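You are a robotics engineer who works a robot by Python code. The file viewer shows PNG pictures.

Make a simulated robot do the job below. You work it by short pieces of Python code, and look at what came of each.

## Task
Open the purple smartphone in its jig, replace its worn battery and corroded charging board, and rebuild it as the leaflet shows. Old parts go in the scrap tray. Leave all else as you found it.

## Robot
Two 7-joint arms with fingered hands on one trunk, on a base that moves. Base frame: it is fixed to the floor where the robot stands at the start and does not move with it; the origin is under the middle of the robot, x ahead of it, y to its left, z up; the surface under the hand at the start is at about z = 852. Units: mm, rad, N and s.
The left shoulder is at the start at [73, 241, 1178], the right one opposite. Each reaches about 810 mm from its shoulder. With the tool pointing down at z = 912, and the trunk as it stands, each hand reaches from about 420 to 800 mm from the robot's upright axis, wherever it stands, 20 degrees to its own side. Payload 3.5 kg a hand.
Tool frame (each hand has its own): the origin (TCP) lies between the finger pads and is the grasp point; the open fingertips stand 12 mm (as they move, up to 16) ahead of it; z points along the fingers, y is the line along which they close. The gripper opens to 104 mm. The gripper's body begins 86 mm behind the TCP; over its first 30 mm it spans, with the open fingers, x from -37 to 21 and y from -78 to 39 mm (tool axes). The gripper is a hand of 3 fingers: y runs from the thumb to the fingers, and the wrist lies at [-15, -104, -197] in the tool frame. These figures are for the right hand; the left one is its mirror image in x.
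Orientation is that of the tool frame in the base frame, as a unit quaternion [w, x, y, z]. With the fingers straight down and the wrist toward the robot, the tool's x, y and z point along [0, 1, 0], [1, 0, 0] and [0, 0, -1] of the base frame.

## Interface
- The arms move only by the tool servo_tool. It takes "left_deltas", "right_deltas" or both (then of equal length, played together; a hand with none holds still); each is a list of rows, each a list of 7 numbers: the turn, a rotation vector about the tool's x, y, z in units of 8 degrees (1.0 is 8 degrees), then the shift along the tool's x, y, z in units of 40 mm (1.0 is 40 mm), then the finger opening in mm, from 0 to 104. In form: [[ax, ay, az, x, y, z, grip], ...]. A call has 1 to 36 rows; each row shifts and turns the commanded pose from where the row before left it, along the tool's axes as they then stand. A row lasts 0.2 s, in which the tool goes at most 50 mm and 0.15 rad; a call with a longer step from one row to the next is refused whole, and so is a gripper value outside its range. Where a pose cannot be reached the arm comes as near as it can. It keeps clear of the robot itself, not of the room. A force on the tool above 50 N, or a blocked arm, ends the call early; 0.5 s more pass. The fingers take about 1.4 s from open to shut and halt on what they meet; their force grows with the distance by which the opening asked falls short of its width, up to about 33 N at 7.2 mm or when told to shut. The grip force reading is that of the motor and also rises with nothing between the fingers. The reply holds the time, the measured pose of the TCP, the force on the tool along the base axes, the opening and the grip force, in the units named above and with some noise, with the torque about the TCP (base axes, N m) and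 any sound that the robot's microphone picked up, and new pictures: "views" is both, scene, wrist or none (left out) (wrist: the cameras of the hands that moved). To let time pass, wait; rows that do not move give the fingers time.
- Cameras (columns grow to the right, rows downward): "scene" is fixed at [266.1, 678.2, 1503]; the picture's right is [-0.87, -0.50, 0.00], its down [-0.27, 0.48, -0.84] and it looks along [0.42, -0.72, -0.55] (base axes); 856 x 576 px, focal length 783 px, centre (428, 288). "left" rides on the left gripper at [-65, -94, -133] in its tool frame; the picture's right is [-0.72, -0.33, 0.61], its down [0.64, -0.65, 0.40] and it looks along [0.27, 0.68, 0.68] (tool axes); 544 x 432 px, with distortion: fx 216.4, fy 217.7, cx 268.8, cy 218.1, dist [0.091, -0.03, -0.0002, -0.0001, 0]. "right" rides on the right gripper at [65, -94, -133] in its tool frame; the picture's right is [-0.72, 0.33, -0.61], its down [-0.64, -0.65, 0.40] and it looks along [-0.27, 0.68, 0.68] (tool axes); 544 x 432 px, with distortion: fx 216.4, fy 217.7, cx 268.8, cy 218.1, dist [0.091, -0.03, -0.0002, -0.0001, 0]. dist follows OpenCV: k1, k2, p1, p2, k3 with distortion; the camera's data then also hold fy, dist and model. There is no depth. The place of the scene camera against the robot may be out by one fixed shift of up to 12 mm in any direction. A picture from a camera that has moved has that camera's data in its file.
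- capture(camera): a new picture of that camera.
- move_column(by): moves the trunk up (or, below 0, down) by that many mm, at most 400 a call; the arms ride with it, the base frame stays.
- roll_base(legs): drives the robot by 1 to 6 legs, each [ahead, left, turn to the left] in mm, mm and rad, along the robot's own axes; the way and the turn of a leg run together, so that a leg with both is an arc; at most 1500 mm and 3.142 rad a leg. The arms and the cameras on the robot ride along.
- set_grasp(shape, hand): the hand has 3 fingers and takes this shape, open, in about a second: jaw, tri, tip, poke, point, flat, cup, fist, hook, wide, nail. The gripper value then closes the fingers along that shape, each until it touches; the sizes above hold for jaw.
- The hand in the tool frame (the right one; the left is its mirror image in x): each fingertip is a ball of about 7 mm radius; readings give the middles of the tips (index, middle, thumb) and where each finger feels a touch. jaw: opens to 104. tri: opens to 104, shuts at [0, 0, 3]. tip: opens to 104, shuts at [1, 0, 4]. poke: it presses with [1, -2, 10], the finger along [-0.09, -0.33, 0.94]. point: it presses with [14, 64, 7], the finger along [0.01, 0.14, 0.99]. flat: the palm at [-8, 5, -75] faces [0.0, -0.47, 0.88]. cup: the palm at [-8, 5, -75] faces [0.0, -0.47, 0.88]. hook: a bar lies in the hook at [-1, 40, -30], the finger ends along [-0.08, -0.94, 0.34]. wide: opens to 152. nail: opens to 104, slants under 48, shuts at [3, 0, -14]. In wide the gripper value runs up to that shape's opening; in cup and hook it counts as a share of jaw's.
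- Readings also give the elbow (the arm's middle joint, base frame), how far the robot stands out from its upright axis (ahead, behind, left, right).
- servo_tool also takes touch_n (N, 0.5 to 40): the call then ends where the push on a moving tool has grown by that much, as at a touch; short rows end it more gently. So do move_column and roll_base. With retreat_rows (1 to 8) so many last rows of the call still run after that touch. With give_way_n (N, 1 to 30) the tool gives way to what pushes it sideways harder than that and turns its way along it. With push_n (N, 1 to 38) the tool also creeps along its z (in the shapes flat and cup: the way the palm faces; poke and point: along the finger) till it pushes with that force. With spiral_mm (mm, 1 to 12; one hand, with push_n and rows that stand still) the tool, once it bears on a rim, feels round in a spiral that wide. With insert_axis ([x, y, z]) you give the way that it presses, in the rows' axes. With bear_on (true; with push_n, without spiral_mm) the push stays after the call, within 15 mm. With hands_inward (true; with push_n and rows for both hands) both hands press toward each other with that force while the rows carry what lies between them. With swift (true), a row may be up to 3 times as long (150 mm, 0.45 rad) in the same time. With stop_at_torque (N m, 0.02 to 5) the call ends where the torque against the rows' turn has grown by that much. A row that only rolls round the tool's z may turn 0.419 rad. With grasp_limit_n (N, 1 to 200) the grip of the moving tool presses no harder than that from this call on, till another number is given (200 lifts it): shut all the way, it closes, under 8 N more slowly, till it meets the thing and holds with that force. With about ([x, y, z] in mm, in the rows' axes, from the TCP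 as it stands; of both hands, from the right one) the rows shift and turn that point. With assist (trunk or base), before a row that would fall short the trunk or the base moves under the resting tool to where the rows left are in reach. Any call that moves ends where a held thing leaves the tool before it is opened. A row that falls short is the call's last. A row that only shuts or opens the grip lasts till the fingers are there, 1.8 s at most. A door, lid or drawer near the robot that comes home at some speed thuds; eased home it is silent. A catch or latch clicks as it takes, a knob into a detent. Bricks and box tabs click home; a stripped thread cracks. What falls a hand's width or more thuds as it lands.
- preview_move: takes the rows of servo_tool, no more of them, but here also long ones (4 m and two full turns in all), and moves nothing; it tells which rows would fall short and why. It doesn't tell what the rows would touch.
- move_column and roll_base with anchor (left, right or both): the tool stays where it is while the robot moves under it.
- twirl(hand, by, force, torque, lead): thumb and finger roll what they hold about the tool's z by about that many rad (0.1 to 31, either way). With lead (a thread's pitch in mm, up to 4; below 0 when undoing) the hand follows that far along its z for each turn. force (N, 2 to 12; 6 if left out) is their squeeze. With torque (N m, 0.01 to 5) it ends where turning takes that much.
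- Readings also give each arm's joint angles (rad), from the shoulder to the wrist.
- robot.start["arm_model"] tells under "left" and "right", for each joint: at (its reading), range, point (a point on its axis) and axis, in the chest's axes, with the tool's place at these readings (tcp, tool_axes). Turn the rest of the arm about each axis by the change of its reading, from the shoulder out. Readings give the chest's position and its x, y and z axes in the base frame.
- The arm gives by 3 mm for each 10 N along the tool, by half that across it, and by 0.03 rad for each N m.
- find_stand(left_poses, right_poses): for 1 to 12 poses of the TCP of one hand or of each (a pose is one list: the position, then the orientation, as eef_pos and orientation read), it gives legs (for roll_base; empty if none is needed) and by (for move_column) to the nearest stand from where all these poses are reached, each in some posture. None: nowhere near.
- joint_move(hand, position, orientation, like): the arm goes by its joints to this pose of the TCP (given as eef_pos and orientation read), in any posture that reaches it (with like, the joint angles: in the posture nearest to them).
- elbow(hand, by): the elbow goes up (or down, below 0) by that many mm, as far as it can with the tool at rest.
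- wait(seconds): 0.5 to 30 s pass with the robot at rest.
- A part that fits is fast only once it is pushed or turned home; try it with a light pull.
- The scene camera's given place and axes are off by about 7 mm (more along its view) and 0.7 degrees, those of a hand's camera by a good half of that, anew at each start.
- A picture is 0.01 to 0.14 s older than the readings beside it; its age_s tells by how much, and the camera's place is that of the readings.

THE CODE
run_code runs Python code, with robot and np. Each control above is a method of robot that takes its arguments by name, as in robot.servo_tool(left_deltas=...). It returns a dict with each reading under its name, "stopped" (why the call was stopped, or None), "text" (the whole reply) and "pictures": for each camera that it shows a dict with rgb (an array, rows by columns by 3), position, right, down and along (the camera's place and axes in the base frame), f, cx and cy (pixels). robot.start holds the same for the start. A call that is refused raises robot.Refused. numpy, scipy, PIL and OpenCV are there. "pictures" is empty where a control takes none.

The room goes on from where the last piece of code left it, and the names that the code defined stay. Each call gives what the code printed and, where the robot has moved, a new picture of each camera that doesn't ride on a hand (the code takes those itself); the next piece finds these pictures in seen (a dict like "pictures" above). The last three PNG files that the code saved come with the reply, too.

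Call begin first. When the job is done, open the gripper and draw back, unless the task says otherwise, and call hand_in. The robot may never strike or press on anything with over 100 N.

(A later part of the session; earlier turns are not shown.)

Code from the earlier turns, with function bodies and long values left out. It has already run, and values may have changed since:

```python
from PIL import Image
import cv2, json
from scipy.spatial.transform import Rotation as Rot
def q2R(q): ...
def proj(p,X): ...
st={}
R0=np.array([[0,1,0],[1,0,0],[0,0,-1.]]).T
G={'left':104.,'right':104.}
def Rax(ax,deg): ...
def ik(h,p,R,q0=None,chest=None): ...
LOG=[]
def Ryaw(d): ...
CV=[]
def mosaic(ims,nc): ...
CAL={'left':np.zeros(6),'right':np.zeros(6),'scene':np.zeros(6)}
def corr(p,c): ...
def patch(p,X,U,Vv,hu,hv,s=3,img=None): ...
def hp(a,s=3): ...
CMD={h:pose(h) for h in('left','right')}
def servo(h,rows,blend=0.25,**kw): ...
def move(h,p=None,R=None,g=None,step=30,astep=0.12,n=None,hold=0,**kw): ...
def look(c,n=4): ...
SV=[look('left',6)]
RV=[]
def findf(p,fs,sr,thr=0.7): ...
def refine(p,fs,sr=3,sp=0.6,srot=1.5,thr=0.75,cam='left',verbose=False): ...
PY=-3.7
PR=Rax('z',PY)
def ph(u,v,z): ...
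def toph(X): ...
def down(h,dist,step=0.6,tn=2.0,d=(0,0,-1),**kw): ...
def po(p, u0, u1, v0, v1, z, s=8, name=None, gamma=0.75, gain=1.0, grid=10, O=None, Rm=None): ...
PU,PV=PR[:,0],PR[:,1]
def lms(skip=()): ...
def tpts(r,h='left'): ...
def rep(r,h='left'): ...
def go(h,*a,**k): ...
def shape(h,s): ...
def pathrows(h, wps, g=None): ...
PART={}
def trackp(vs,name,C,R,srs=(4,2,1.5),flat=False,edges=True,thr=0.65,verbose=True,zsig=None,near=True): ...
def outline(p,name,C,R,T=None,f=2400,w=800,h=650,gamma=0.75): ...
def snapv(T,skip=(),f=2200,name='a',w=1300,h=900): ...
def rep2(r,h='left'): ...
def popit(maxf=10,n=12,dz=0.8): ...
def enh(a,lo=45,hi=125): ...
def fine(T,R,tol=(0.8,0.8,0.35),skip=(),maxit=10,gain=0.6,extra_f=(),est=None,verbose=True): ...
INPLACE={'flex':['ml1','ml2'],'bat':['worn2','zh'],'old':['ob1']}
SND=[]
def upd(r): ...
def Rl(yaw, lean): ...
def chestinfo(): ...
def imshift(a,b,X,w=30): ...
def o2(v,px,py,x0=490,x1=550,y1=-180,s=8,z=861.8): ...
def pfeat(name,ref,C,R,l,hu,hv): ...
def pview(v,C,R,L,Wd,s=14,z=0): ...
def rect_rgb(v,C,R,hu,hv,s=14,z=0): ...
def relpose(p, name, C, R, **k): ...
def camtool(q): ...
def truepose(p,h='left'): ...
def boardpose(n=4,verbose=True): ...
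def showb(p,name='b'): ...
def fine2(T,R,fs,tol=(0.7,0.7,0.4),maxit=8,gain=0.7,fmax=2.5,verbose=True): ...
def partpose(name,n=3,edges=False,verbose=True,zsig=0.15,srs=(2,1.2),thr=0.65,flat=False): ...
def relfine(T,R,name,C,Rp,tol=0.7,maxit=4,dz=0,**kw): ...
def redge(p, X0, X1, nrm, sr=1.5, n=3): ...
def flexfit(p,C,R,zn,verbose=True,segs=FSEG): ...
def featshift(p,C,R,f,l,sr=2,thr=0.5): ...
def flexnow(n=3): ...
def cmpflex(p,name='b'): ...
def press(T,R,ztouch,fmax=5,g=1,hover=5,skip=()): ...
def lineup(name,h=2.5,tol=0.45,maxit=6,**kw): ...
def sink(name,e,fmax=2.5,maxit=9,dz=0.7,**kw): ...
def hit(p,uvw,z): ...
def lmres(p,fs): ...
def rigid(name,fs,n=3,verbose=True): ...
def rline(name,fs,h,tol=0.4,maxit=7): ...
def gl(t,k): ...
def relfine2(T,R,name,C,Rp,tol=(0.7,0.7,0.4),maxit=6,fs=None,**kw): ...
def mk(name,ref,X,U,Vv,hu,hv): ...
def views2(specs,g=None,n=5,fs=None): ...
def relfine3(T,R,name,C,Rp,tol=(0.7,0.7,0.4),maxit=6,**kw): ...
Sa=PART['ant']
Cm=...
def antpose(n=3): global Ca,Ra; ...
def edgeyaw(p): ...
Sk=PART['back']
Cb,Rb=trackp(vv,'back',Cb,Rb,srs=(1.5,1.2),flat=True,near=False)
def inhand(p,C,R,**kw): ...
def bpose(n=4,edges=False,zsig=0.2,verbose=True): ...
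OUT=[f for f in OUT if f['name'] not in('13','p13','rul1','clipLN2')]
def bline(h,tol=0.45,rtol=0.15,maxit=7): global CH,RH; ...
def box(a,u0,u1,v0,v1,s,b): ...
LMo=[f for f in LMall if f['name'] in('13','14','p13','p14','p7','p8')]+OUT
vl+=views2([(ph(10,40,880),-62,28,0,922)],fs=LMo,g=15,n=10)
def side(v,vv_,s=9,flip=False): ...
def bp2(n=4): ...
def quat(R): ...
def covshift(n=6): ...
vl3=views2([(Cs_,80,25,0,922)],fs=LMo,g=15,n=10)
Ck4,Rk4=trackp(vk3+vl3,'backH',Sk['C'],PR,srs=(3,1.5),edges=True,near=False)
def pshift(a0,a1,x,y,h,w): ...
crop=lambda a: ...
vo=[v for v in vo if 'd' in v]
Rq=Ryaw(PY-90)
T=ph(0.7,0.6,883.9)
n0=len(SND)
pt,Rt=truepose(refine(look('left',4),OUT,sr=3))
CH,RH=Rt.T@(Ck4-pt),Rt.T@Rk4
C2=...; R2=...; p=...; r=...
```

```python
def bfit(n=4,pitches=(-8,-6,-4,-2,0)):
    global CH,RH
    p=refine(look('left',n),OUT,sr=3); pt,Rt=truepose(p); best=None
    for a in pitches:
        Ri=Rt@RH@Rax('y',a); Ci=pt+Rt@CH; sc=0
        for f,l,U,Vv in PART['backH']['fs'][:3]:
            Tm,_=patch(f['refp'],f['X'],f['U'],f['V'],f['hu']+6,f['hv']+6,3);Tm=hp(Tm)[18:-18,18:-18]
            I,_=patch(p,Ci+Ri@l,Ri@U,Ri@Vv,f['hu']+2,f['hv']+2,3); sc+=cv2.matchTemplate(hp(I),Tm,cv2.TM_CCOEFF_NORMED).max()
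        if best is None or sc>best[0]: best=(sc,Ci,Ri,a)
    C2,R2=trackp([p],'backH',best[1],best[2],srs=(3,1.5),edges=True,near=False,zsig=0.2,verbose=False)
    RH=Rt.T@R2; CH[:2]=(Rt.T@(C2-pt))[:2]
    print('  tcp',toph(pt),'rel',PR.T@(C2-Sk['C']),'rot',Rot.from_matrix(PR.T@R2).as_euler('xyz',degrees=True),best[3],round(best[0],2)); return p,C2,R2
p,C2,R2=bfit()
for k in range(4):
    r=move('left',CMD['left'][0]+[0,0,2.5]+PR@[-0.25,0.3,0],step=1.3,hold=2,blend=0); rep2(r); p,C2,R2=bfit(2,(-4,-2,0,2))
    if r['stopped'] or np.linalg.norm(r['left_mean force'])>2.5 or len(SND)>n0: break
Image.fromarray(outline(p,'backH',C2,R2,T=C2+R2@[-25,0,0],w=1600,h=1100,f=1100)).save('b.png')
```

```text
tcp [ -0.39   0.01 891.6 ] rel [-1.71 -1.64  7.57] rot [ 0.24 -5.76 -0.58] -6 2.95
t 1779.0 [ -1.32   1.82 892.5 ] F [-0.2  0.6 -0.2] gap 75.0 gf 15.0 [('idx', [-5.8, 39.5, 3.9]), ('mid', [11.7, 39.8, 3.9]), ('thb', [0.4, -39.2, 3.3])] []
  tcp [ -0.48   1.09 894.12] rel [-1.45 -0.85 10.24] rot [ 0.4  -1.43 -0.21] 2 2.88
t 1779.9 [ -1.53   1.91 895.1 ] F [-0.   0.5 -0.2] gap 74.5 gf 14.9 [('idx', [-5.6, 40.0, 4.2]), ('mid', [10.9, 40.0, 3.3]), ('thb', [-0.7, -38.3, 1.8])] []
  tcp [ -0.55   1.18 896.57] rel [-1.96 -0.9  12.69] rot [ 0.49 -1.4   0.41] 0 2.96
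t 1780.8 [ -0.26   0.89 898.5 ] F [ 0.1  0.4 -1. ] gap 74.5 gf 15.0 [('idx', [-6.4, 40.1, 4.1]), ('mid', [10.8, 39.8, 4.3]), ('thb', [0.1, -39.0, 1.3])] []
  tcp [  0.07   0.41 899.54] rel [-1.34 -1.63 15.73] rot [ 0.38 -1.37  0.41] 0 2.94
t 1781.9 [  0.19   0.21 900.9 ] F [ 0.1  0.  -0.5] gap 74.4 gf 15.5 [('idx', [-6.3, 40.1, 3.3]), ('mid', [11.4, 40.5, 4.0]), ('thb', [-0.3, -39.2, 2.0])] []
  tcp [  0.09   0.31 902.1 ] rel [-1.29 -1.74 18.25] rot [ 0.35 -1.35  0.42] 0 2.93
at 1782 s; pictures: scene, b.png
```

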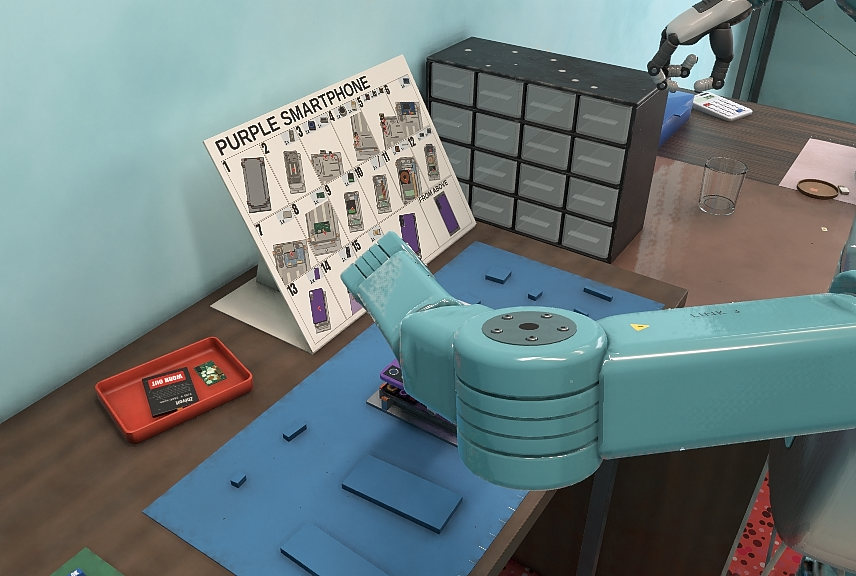

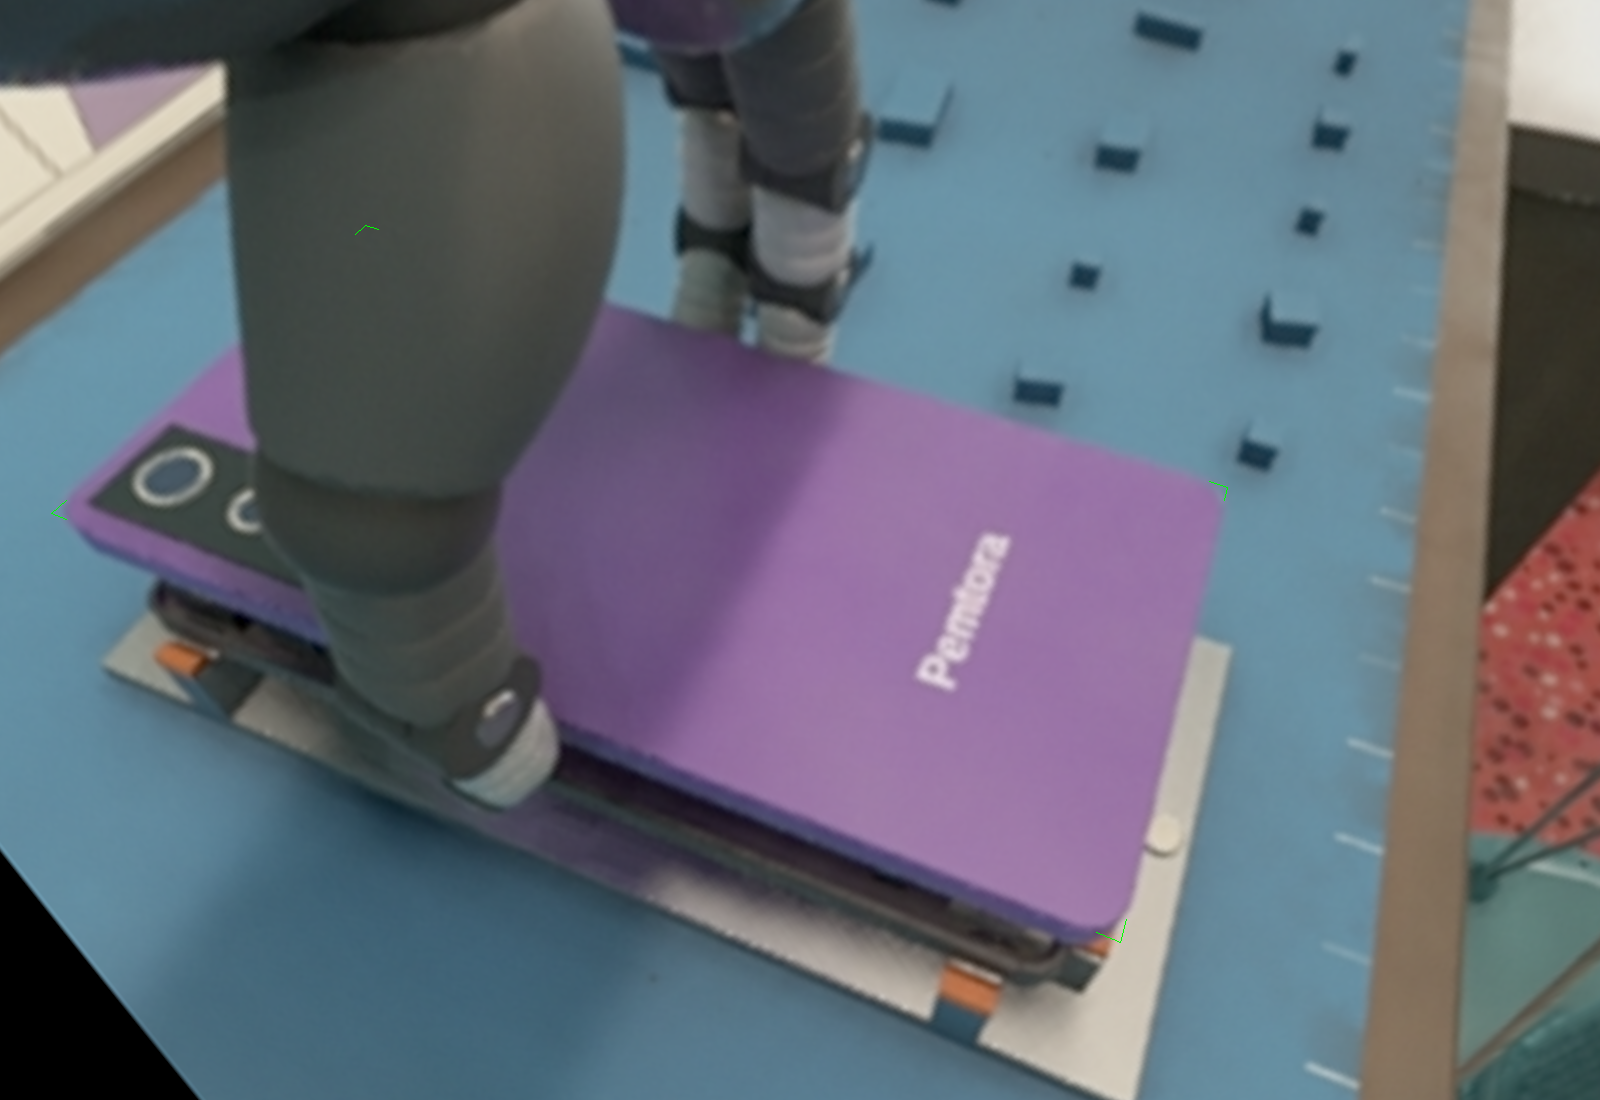

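```python
Rr_=Rb@RH.T; Tr=Cb-Rr_@CH; p0=CMD['left'][0]
rows=pathrows('left',[([p0[0],p0[1],908],None,2),([578,215,908],None,10),([Tr[0],Tr[1],900],Rr_,22)])
r=servo('left',rows+[[0]*6+[G['left']]]*2); rep2(r)
go('left',Tr+[0,0,5],step=6,hold=2)
r=down('left',8,step=0.7,tn=1.5,blend=0); rep2(r)
r=move('left',g=96,hold=3,blend=0); rep2(r)
go('left',CMD['left'][0]+[0,0,70],step=12); shape('left','nail')
go('left',[600,150,945],Ryaw(-10),g=20,step=25)
vs=views2([(Cm,-60,0,0,935),(Cm,-10,0,0,935),(Cm,30,0,0,935)],fs=lms(('flex','coil','nbat','ant','spk')))
trackp(vs,'ant',Sa['C'],Sa['R']@Rax('z',1.9),srs=(1.5,1.2),edges=True,near=False)
for nm in('ant','spk','coil','flex','nbat'): trackp(vs,nm,PART[nm]['C'],PART[nm]['R'],srs=(1.5,1.2),flat=True,edges=False,zsig=5)
Image.fromarray(mosaic([po(v,-95,95,-50,50,882.4,s=6) for v in vs],3)).save('b.png'); print(SND[-3:])
```

```text
t 1789.2 [-24.17 190.94 899.9 ] F [ 0.5 -0.2  0.1] gap 74.1 gf 14.8 [('idx', [-6.3, 40.2, 4.5]), ('mid', [11.6, 40.2, 4.5]), ('thb', [0.1, -38.8, 1.2])] []
STOPPED: stopped in row 12 (left hand): the force on the tool changed by as much as was asked; the commanded pose now lies on the row's line, as far along as the tool got
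t 1794.0 [-24.79 189.7  865.3 ] F [0.4 0.6 0.5] gap 72.6 gf 14.9 [('idx', [-6.1, 39.7, 3.8]), ('mid', [10.8, 39.7, 4.1]), ('thb', [0.3, -39.5, 2.0])] []
t 1796.0 [-24.8 189.8 865.2] F [-0.2 -0.1  0.1] gap 95.0 gf 0.1 [] []
ant C [634.65  50.13 882.46] rel seat [-0.26 -0.07 -0.01] rot [ 0.5  -0.57  2.31] nf 6 [0.98 0.98 0.98 0.98 0.99 0.99] ne 71 med 0.44
ant C [634.6   50.22 882.73] rel seat [-0.31  0.02  0.26] rot [0.   0.   1.98] nf 6 [0.99 0.98 0.98 0.98 0.99 0.99] ne 0 med 0.17
spk C [515.15  58.63 882.39] rel seat [0.04 0.1  0.06] rot [ 0.   -0.    0.01] nf 3 [0.98 0.98 0.97] ne 0 med 0.17
coil C [584.7   70.08 881.3 ] rel seat [0.01 0.02 0.1 ] rot [-0. -0. -0.] nf 3 [0.98 0.97 0.98] ne 0 med 0.22
flex C [565.73  43.17 880.78] rel seat [-0.15  0.    0.08] rot [-0.    0.    0.19] nf 6 [0.97 0.94 0.95 0.94 0.96 0.94] ne 0 med 0.32
nbat C [571.72  64.86 880.08] rel seat [-0.23 -0.09 -0.02] rot [ 0.    0.   -0.05] nf 9 [0.98 0.99 0.91 0.99 0.99 0.91 0.98 0.99 0.9 ] ne 0 med 0.27
[(1577.5, 'heard: snap'), (1717.9, 'heard: snap'), (1719.1, 'heard: pop')]
at 1809 s; pictures: scene, b.png
```

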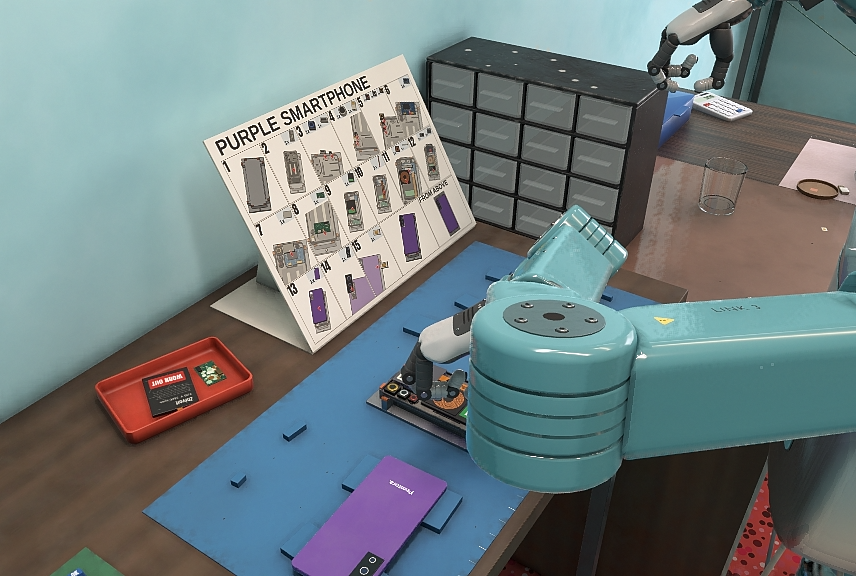

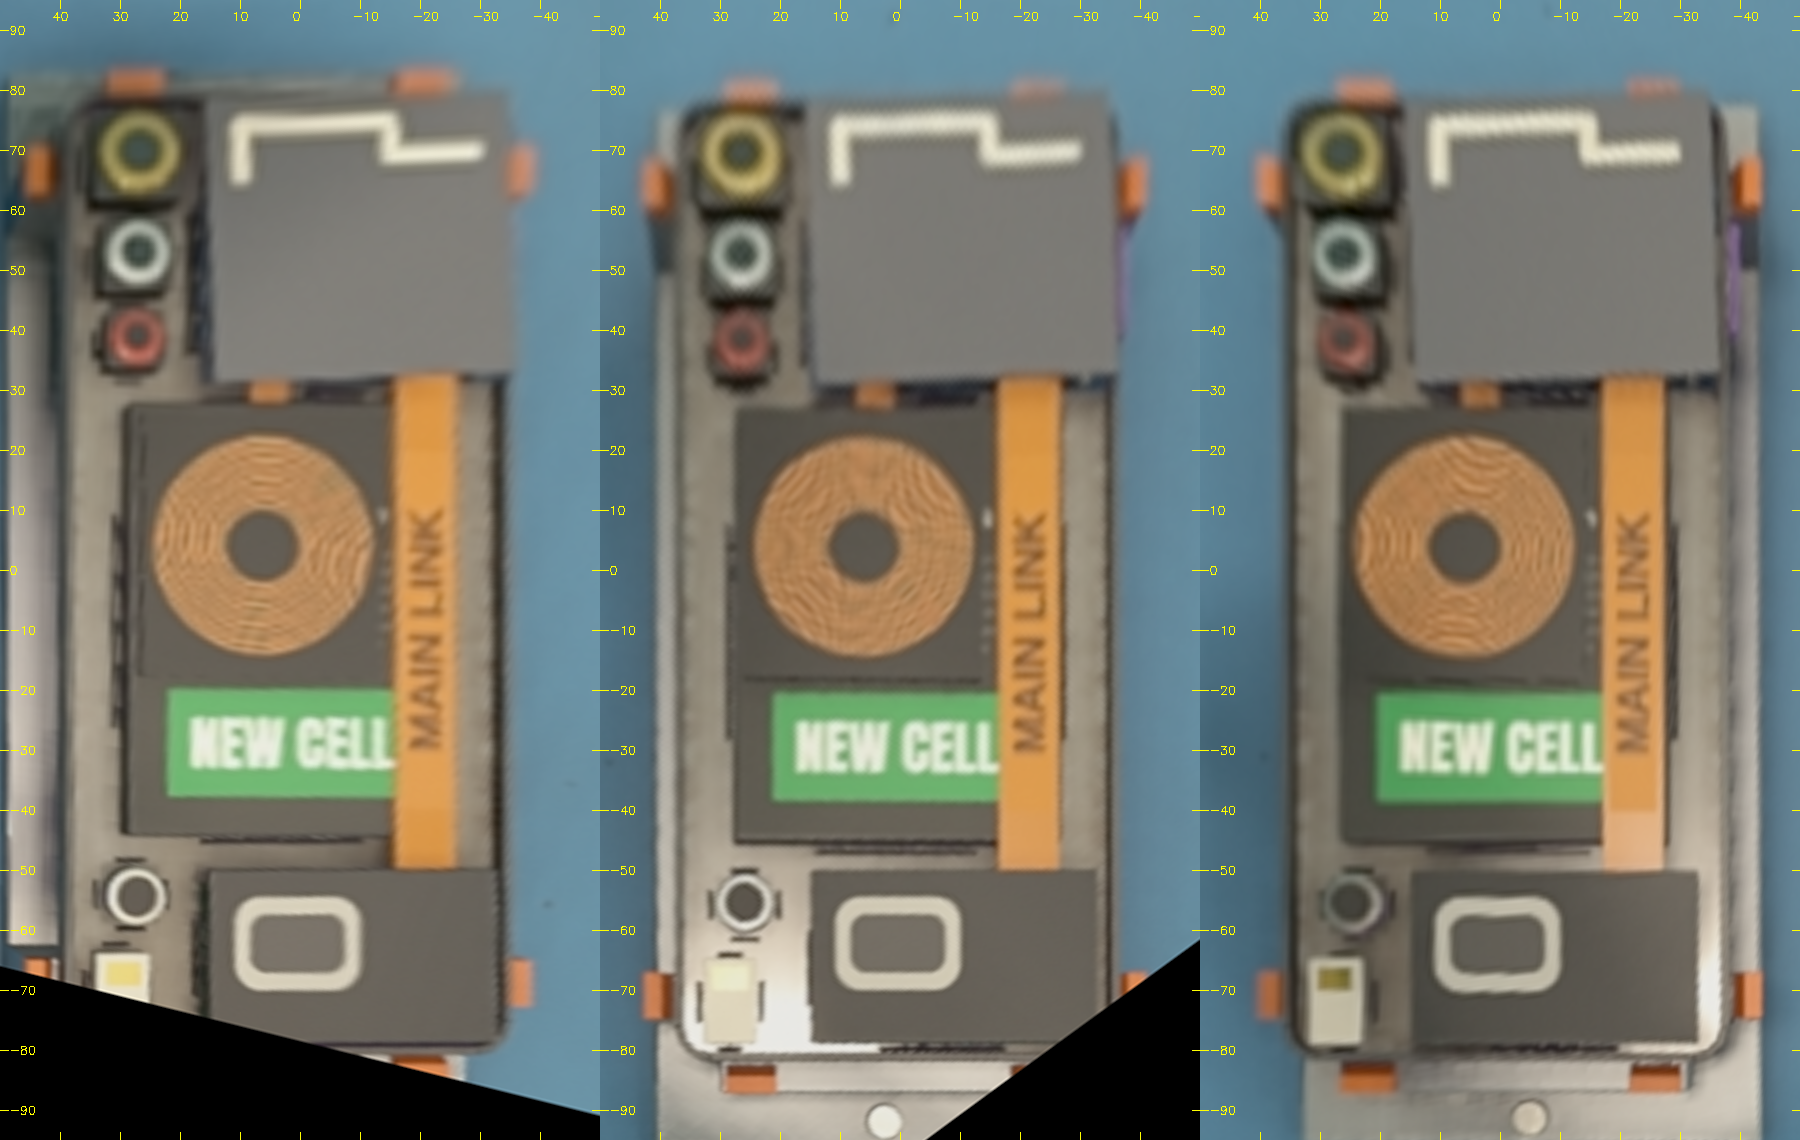

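```python
INPLACE.pop('ant',None)
go('left',[640,64,945],Ryaw(-20),step=25); go('left',[670,45,945],Ryaw(-70),step=25); shape('left','jaw')
Rq=Ryaw(PY-90); Tn=ph(80.1+7+6.2+4,-30+10.5,887.0); print(ik('left',Tn,Rq))
go('left',Tn+[0,0,40],Rq,g=8,step=20,hold=3); go('left',Tn+[0,0,10],step=10,hold=2)
FS=lms()+OUT
p=fine2(Tn+[0,0,10],Rq,FS,tol=(1.2,1.2,1.0),maxit=3)
r=down('left',10,step=1.2,tn=1.5,blend=0); rep2(r)
p=fine2(Tn,Rq,FS,tol=(1.5,1.2,0.4),maxit=5); print(st['left_joint angles'])
Ca,Ra=Sa['C'].copy(),Sa['R']@Rax('z',1.9)
def antp(n=4,edges=False):
    global Ca,Ra
    p=refine(look('left',n),FS,sr=3); Ca,Ra=trackp([p],'ant',Ca,Ra,srs=(2.5,1.2),flat=True,edges=edges,near=False,verbose=False)
    e=PR.T@(Ca-Sa['C']); y=Rot.from_matrix(Sa['R'].T@Ra).as_euler('xyz',degrees=True)[2]
    print('   tcp',toph(truepose(p)[0]),'ant',e[:2],round(y,2),'lm' if 'd' in p else '--'); return p,e,y
p,e,y=antp()
Image.fromarray(outline(p,'ant',Sa['C'],Sa['R'],w=1400,h=1000,f=1800,gamma=0.6)).save('b.png')
```

```text
(array([ 1.55,  0.46, -1.6 ,  0.93,  2.15, -1.18, -1.34]), 0.012123272351500122)
  e(tool) [ 0.19 -0.49 -0.53] lm [ 0.37 -0.27 -0.14]
t 1819.1 [ 97.09 -18.47 886.4 ] F [ 0.8  0.1 -0.4] gap 8.2 gf 0.1 [] []
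  e(tool) [-1.19  0.05 -0.85] lm [ 0.37 -0.27 -0.13]
  e(tool) [-0.41 -0.62  0.26] lm 
[1.545, 0.454, -1.602, 0.922, 2.155, -1.185, -1.344]
   tcp [ 97.71 -20.12 887.27] ant [ 0.09 -0.07] 1.92 lm
at 1820 s; pictures: scene, b.png
```

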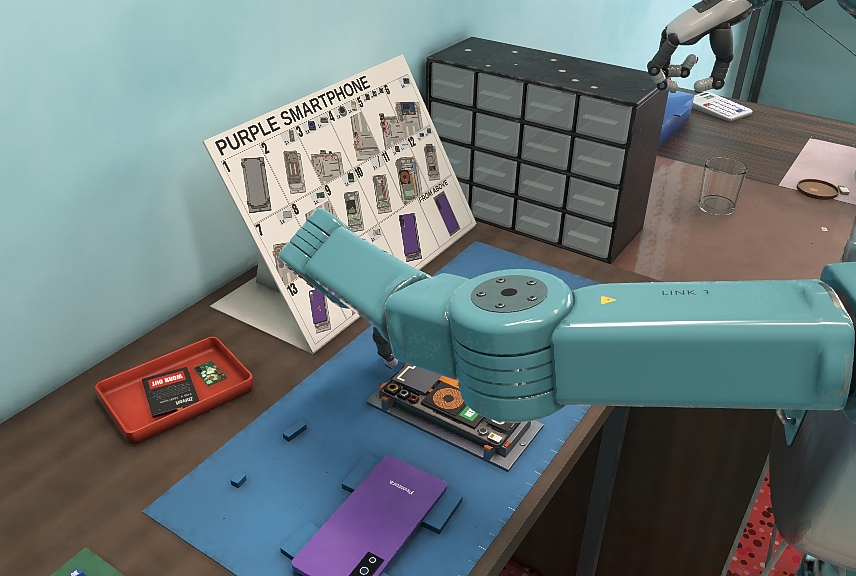

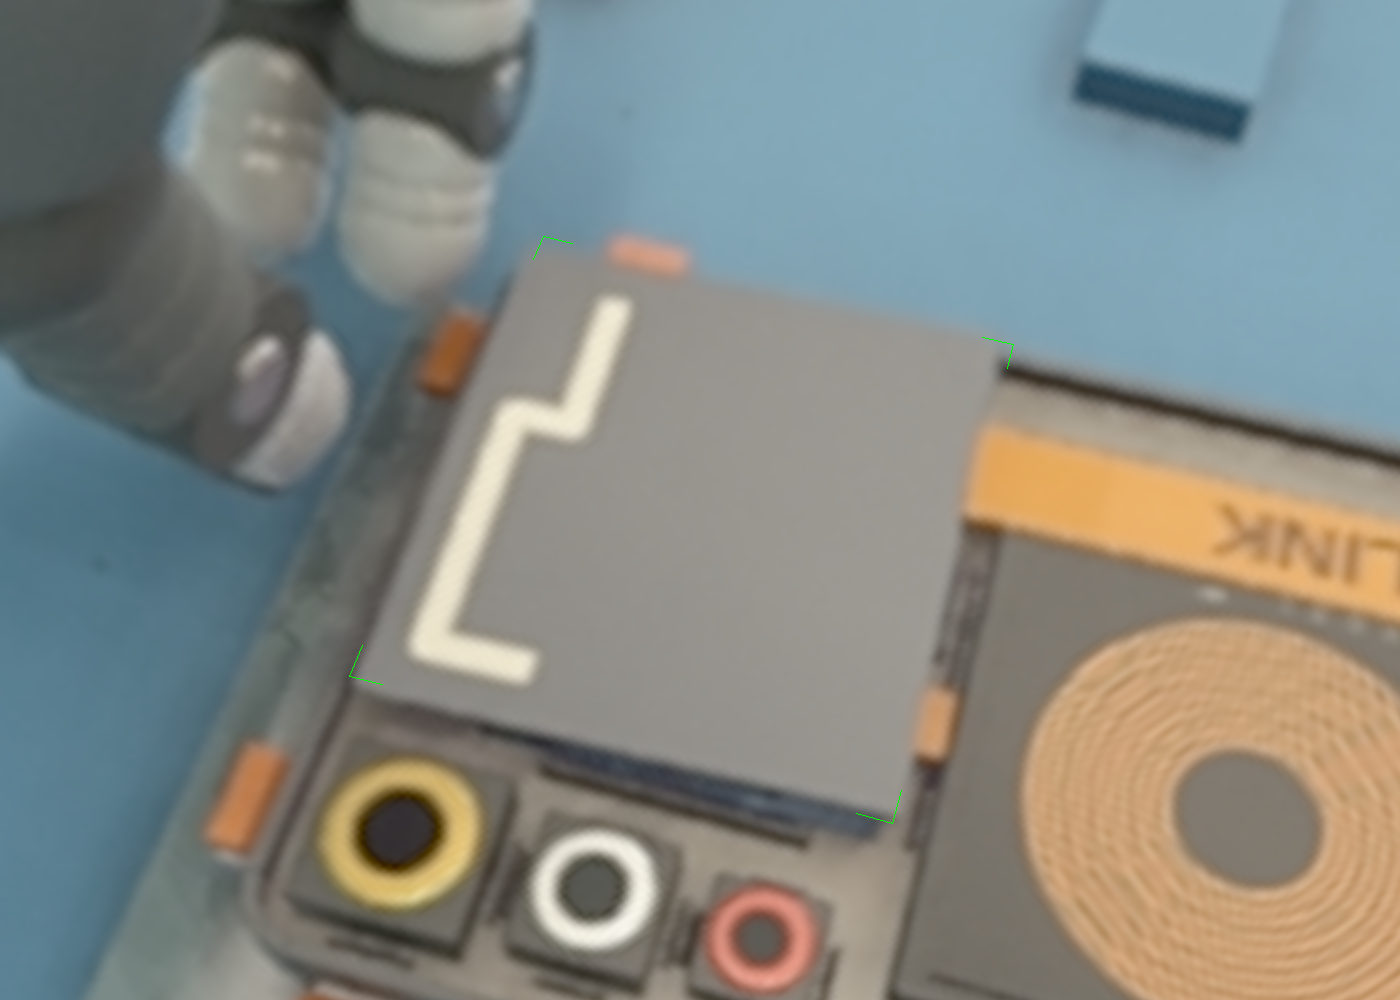

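```python
n0=len(SND)
r=down('left',7,step=0.4,tn=1.2,d=-PU,blend=0); rep2(r); p,e,y=antp(2)
for k in range(8):
    if len(SND)>n0 or abs(y-1.9)>0.6: break
    r=move('left',CMD['left'][0]-PU*0.35,hold=2,blend=0); rep2(r); p,e,y=antp(2)
    if np.linalg.norm(r['left_mean force'])>6: break
Image.fromarray(outline(p,'ant',Sa['C'],Sa['R'],w=1400,h=1000,f=1800,gamma=0.6)).save('b.png')
```

```text
STOPPED: stopped in row 15 (left hand): the force on the tool changed by as much as was asked; the commanded pose now lies on the row's line, as far along as the tool got
t 1823.3 [ 92.03 -20.7  887.5 ] F [0.2 1.2 0.6] gap 8.1 gf 0.1 [('idx', [-10.2, 10.7, 8.9])] []
   tcp [ 93.02 -20.97 886.79] ant [-0.02 -0.1 ] 2.03 lm
t 1824.0 [ 92.56 -19.67 886.8 ] F [ 1.4 -0.1  0.4] gap 7.8 gf 0.0 [('idx', [-11.3, 11.8, 8.9])] []
   tcp [ 93.16 -20.23 887.47] ant [ 0.01 -0.1 ] 2.0 lm
t 1825.1 [ 91.23 -19.25 887.6 ] F [1.4 0.3 0.6] gap 9.4 gf 0.1 [('idx', [-9.4, 11.8, 8.7])] []
   tcp [ 92.49 -20.15 886.87] ant [-0.04 -0.08] 2.03 lm
t 1825.9 [ 91.7  -20.32 887.2 ] F [2.1 0.2 0.1] gap 8.5 gf 0.0 [('idx', [-10.0, 11.1, 9.7])] []
   tcp [ 92.22 -20.61 887.58] ant [-0.04 -0.11] 2.0 lm
t 1826.6 [ 91.79 -20.12 887.2 ] F [ 3.9  0.2 -0.1] gap 8.5 gf 0.0 [('idx', [-10.4, 11.4, 10.6])] []
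   tcp [ 92.24 -20.36 887.58] ant [-0.04 -0.11] 1.99 lm
t 1827.6 [ 90.33 -19.21 887.9 ] F [ 4.5 -0.2  0.2] gap 7.3 gf 0.2 [('idx', [-9.7, 11.1, 11.3])] []
   tcp [ 92.12 -20.45 888.09] ant [-0.05 -0.11] 2.0 lm
t 1828.3 [ 91.   -18.77 886.3 ] F [ 4.2  0.1 -1.4] gap 9.3 gf 0.0 [('idx', [-10.0, 11.9, 11.3])] []
   tcp [ 92.51 -19.89 887.46] ant [-0.03 -0.12] 1.99 lm
t 1829.2 [ 92.91 -20.45 887.2 ] F [ 5.2 -0.4  0.2] gap 7.6 gf 0.1 [('idx', [-9.8, 10.6, 10.7])] []
   tcp [ 91.95 -20.38 888.01] ant [-0.03 -0.1 ] 2.0 lm
t 1830.1 [ 93.11 -20.43 887.  ] F [ 6.2  0.1 -0.4] gap 7.9 gf 0.1 [('idx', [-10.5, 10.8, 11.4])] []
   tcp [ 92.16 -20.48 887.88] ant [-0.03 -0.11] 2.0 lm
at 1830 s; pictures: scene, b.png
```

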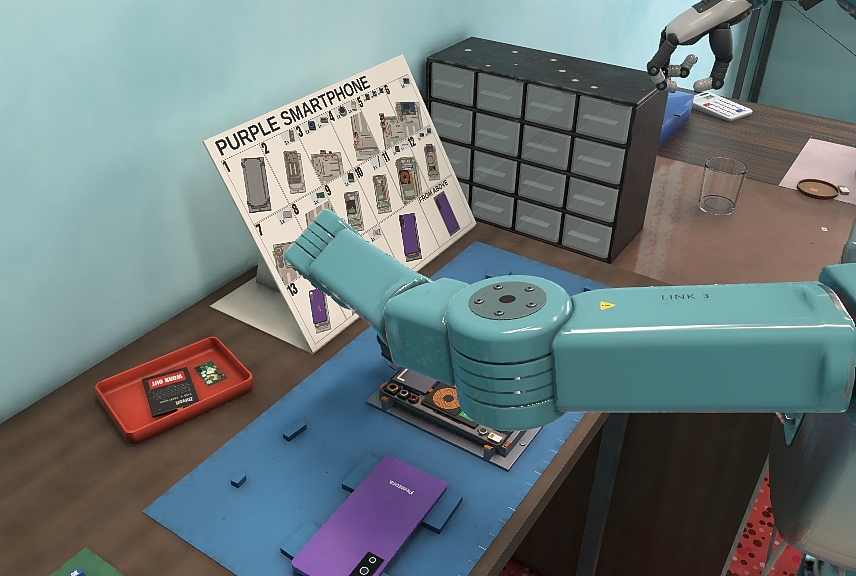

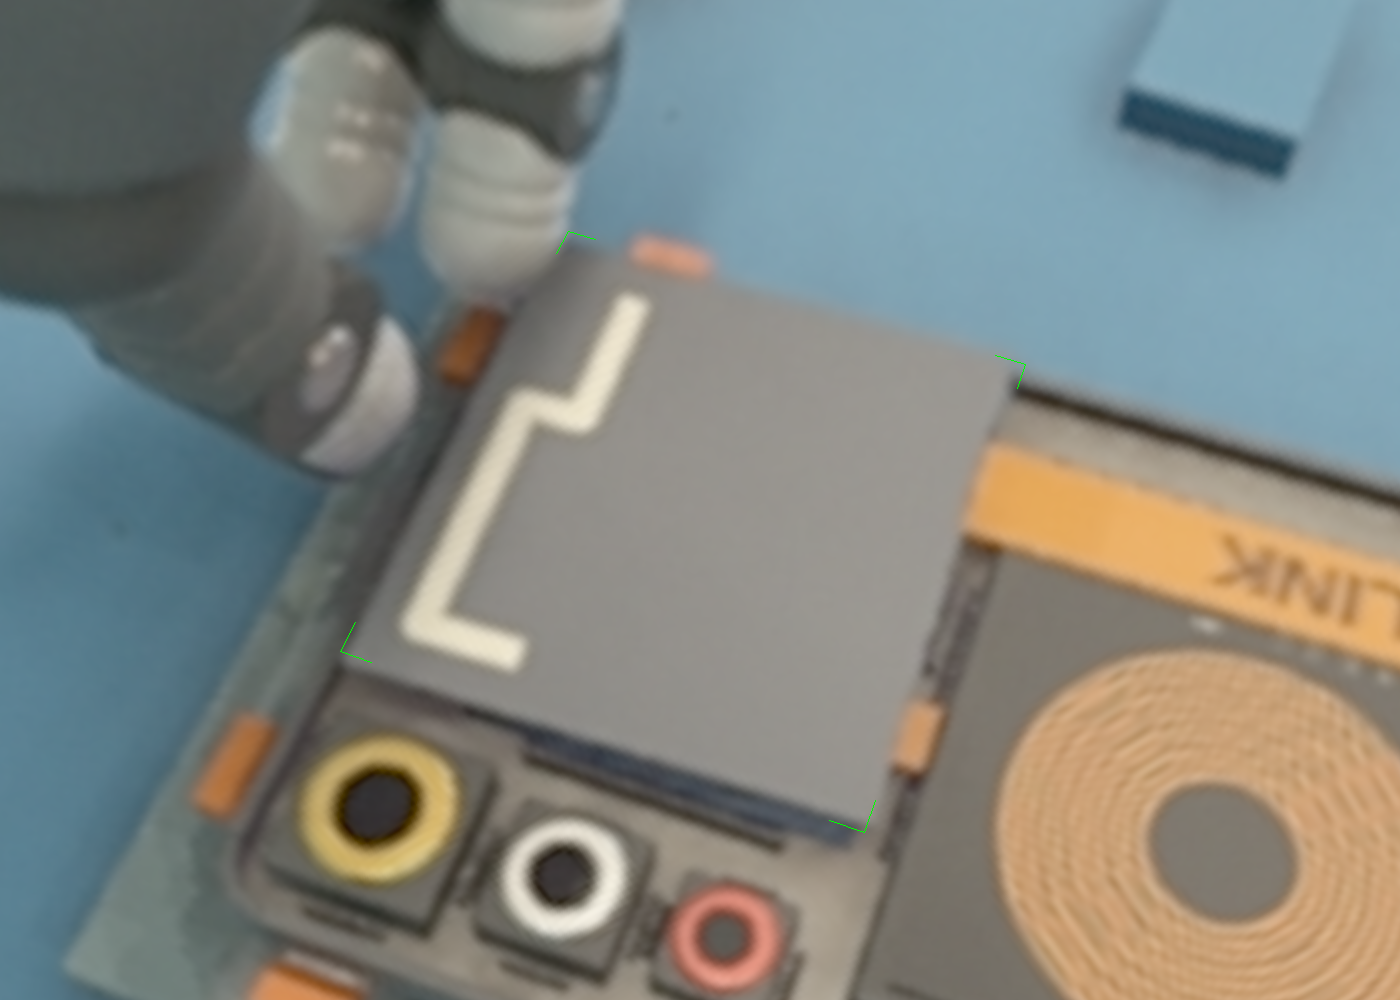

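```python
r=move('left',CMD['left'][0]+PU*6,step=2,hold=2,blend=0); rep2(r); p,e,y=antp(2)
for i,t in enumerate(LOG):
    try: tt=float(gl(t,'time_s'))
    except Exception: continue
    if 366<tt<414:
        tl=[l for l in t.split('\n') if 'touch' in l and l.startswith('left') and '[' in l]
        q=eval(gl(t,'left_orientation'))
        if tl or gl(t,'heard'): print(i,tt,toph(np.array(eval(gl(t,'left_eef_pos')))),round(np.degrees(Rot.from_matrix(q2R(q)@R0.T).as_rotvec()[2])),gl(t,'left_finger_gap'),gl(t,'left_finger_force'),gl(t,'left_mean force') or gl(t,'left_ft_force'),tl[0].split(':',1)[1] if tl else '',gl(t,'heard'))
```

```text
t 1831.4 [ 94.89 -18.42 886.3 ] F [-0.2  0.3  0. ] gap 8.4 gf 0.1 [] []
   tcp [ 95.38 -19.46 886.5 ] ant [ 0.02 -0.05] 1.98 lm
229 366.5 [ 56.41 -16.9  874.3 ] -4 40.8 4.6 [0.06, 0.8, -3.98]  [[0.6, 24.2, -6.9], -, [1.4, -23.6, -7.3]] None
230 367.7 [ 55.5  -16.85 879.1 ] -4 27.7 4.3 [-0.09, -0.15, -1.51]  pop
263 410.2 [ 46.03  -8.35 872.5 ] -95 48.9 0.0 [0.1, -0.3, 0.7]  [-, -, [2.7, -34.4, -5.4]] None
264 411.1 [ 45.94  -8.45 872.5 ] -95 48.9 0.1 [0.04, 0.06, 0.35]  [-, -, [3.2, -34.0, -6.0]] None
266 413.8 [ 44.2  -10.97 875.8 ] -95 43.6 10.1 [-0.11, 0.96, 0.39]  [[3.7, 25.8, -7.1], -, [3.2, -25.5, -5.4]] None
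at 1831 s; pictures: scene
```

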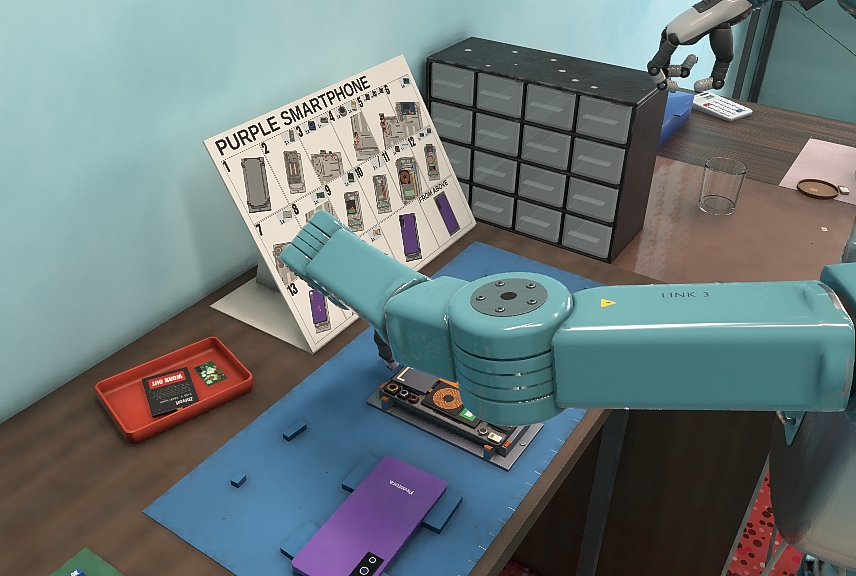

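```python
Tn2=ph(96,-19.8,890.0)
r=move('left',CMD['left'][0]+[0,0,3.3],step=2,hold=2,blend=0)
p=fine2(Tn2,Rq,FS,tol=(1.5,1.0,0.35),maxit=6)
n0=len(SND)
r=down('left',6,step=0.4,tn=1.2,d=-PU,blend=0); rep2(r); p,e,y=antp(2)
for k in range(8):
    if len(SND)>n0 or abs(y-1.9)>0.6: break
    tp=tpts(r)
    if tp and tp[0][2][2]>9.8: print('wall?'); break
    r=move('left',CMD['left'][0]-PU*0.35,hold=2,blend=0); rep2(r); p,e,y=antp(2)
    if np.linalg.norm(r['left_mean force'])>6: break
Image.fromarray(outline(p,'ant',Sa['C'],Sa['R'],w=1400,h=1000,f=1800,gamma=0.6)).save('b.png')
```

```text
e(tool) [0.09 0.17 0.19] lm [ 0.31 -0.24 -0.16]
STOPPED: stopped in row 12 (left hand): the force on the tool changed by as much as was asked; the commanded pose now lies on the row's line, as far along as the tool got
t 1835.3 [ 90.85 -19.58 889.9 ] F [ 2.5 -0.7 -0.4] gap 8.4 gf 0.0 [('idx', [-9.2, 11.5, 12.0])] []
   tcp [ 92.65 -20.49 890.16] ant [-0.   -0.06] 1.99 lm
wall?
at 1835 s; pictures: scene, b.png
```

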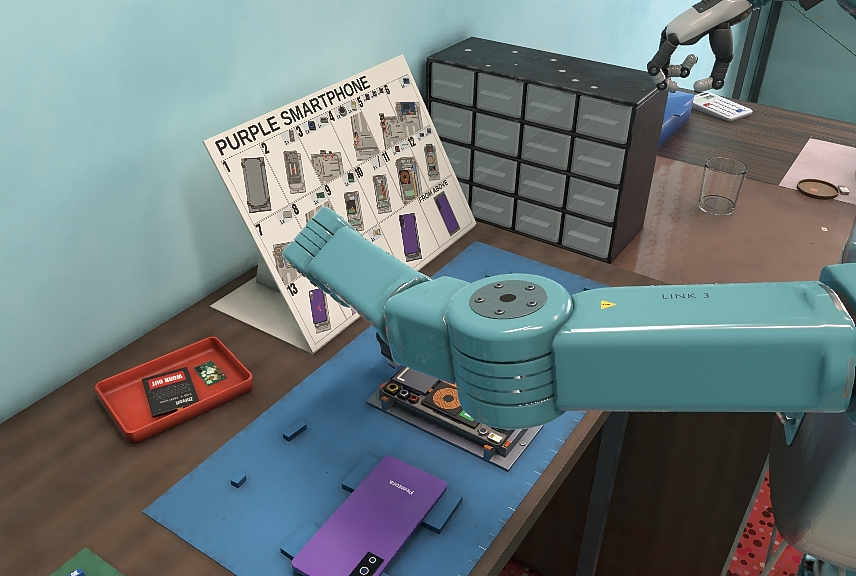

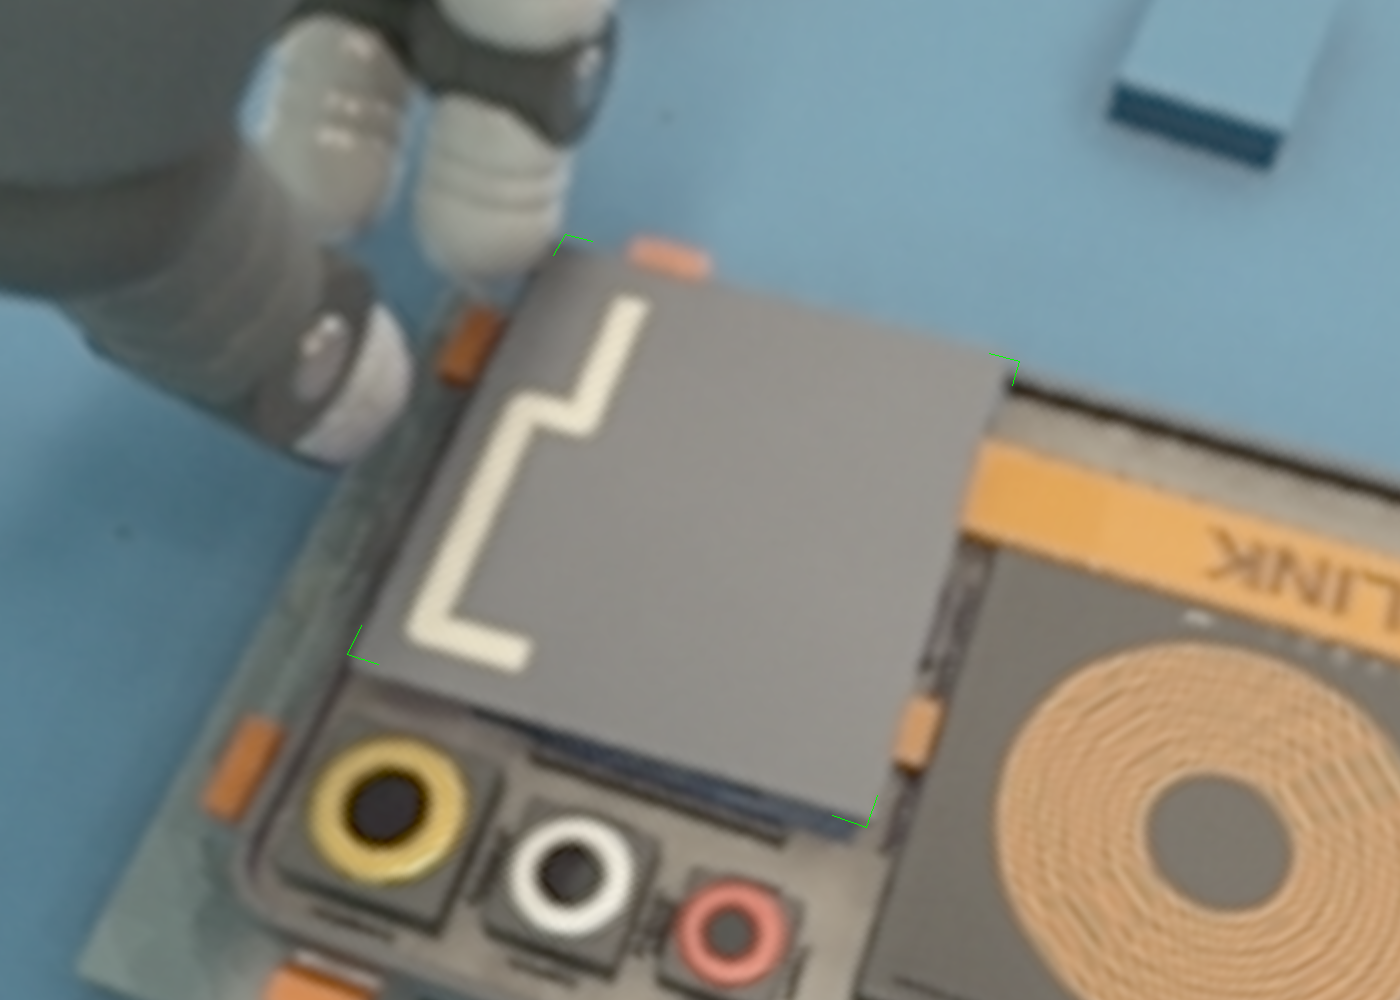

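```python
r=move('left',CMD['left'][0]+PU*5+[0,0,6],step=3,hold=1,blend=0); rep2(r)
Rl=Rot.from_rotvec(PV*np.radians(-25)).as_matrix()@Rq; print(Rl[:,2])
ball=np.array([-6.2,11,4.0]); Tl=ph(90.5,-31,884.4)-Rl@ball; print(toph(Tl),ik('left',Tl,Rl))
go('left',Tl+[0,0,12],Rl,step=10,hold=2)
p=fine2(Tl+[0,0,12],Rl,FS,tol=(1.2,1.2,1.2),maxit=3)
r=down('left',11.5,step=1.0,tn=1.2,blend=0); rep2(r)
if not r['stopped']:
    p=fine2(Tl,Rl,FS,tol=(0.7,1.0,0.6),maxit=5); pt,Rt=truepose(p); print('ball',toph(pt+Rt@ball))
    r=down('left',6,step=0.4,tn=1.2,d=-PU,blend=0); rep2(r); rep(r)
p,e,y=antp(2); pt,Rt=truepose(p); print('ball',toph(pt+Rt@ball),[toph(pt+Rt@np.array(x[2])) for x in tpts(r)])
Image.fromarray(outline(p,'ant',Sa['C'],Sa['R'],w=1400,h=1000,f=1800,gamma=0.6)).save('b.png')
```

```text
t 1836.2 [ 95.97 -19.75 895.1 ] F [-0.   0.1 -0.2] gap 8.4 gf 0.1 [] []
[ 0.42 -0.03 -0.91]
[ 94.43 -20.   890.65] (array([ 1.5 ,  0.75, -1.61,  1.52,  1.8 , -0.69, -1.21]), 0.009664652721154528)
  e(tool) [-1.41  0.6  -0.69] lm [-0.38  0.3   0.27]
  e(tool) [-0.64 -0.59  0.63] lm 
t 1841.0 [ 92.76 -19.56 890.5 ] F [-0.2 -0.2 -1.5] gap 8.4 gf 0.0 [] []
  e(tool) [-0.21 -0.09  0.54] lm [-0.38  0.19  0.28]
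ball [ 90.42 -31.03 884.89]
t 1844.4 [ 89.19 -20.19 891.4 ] F [1.4 0.4 0. ] gap 8.4 gf 0.0 [] []
[ 89.19 -20.19 891.4 ] F [1.4 0.4 0. ] gap 8.4 gf 0.0 [] []
   tcp [ 89.63 -20.88 892.35] ant [-0.08  0.06] 1.88 lm
ball [ 85.67 -31.82 886.02] []
at 1844 s; pictures: scene, b.png
```

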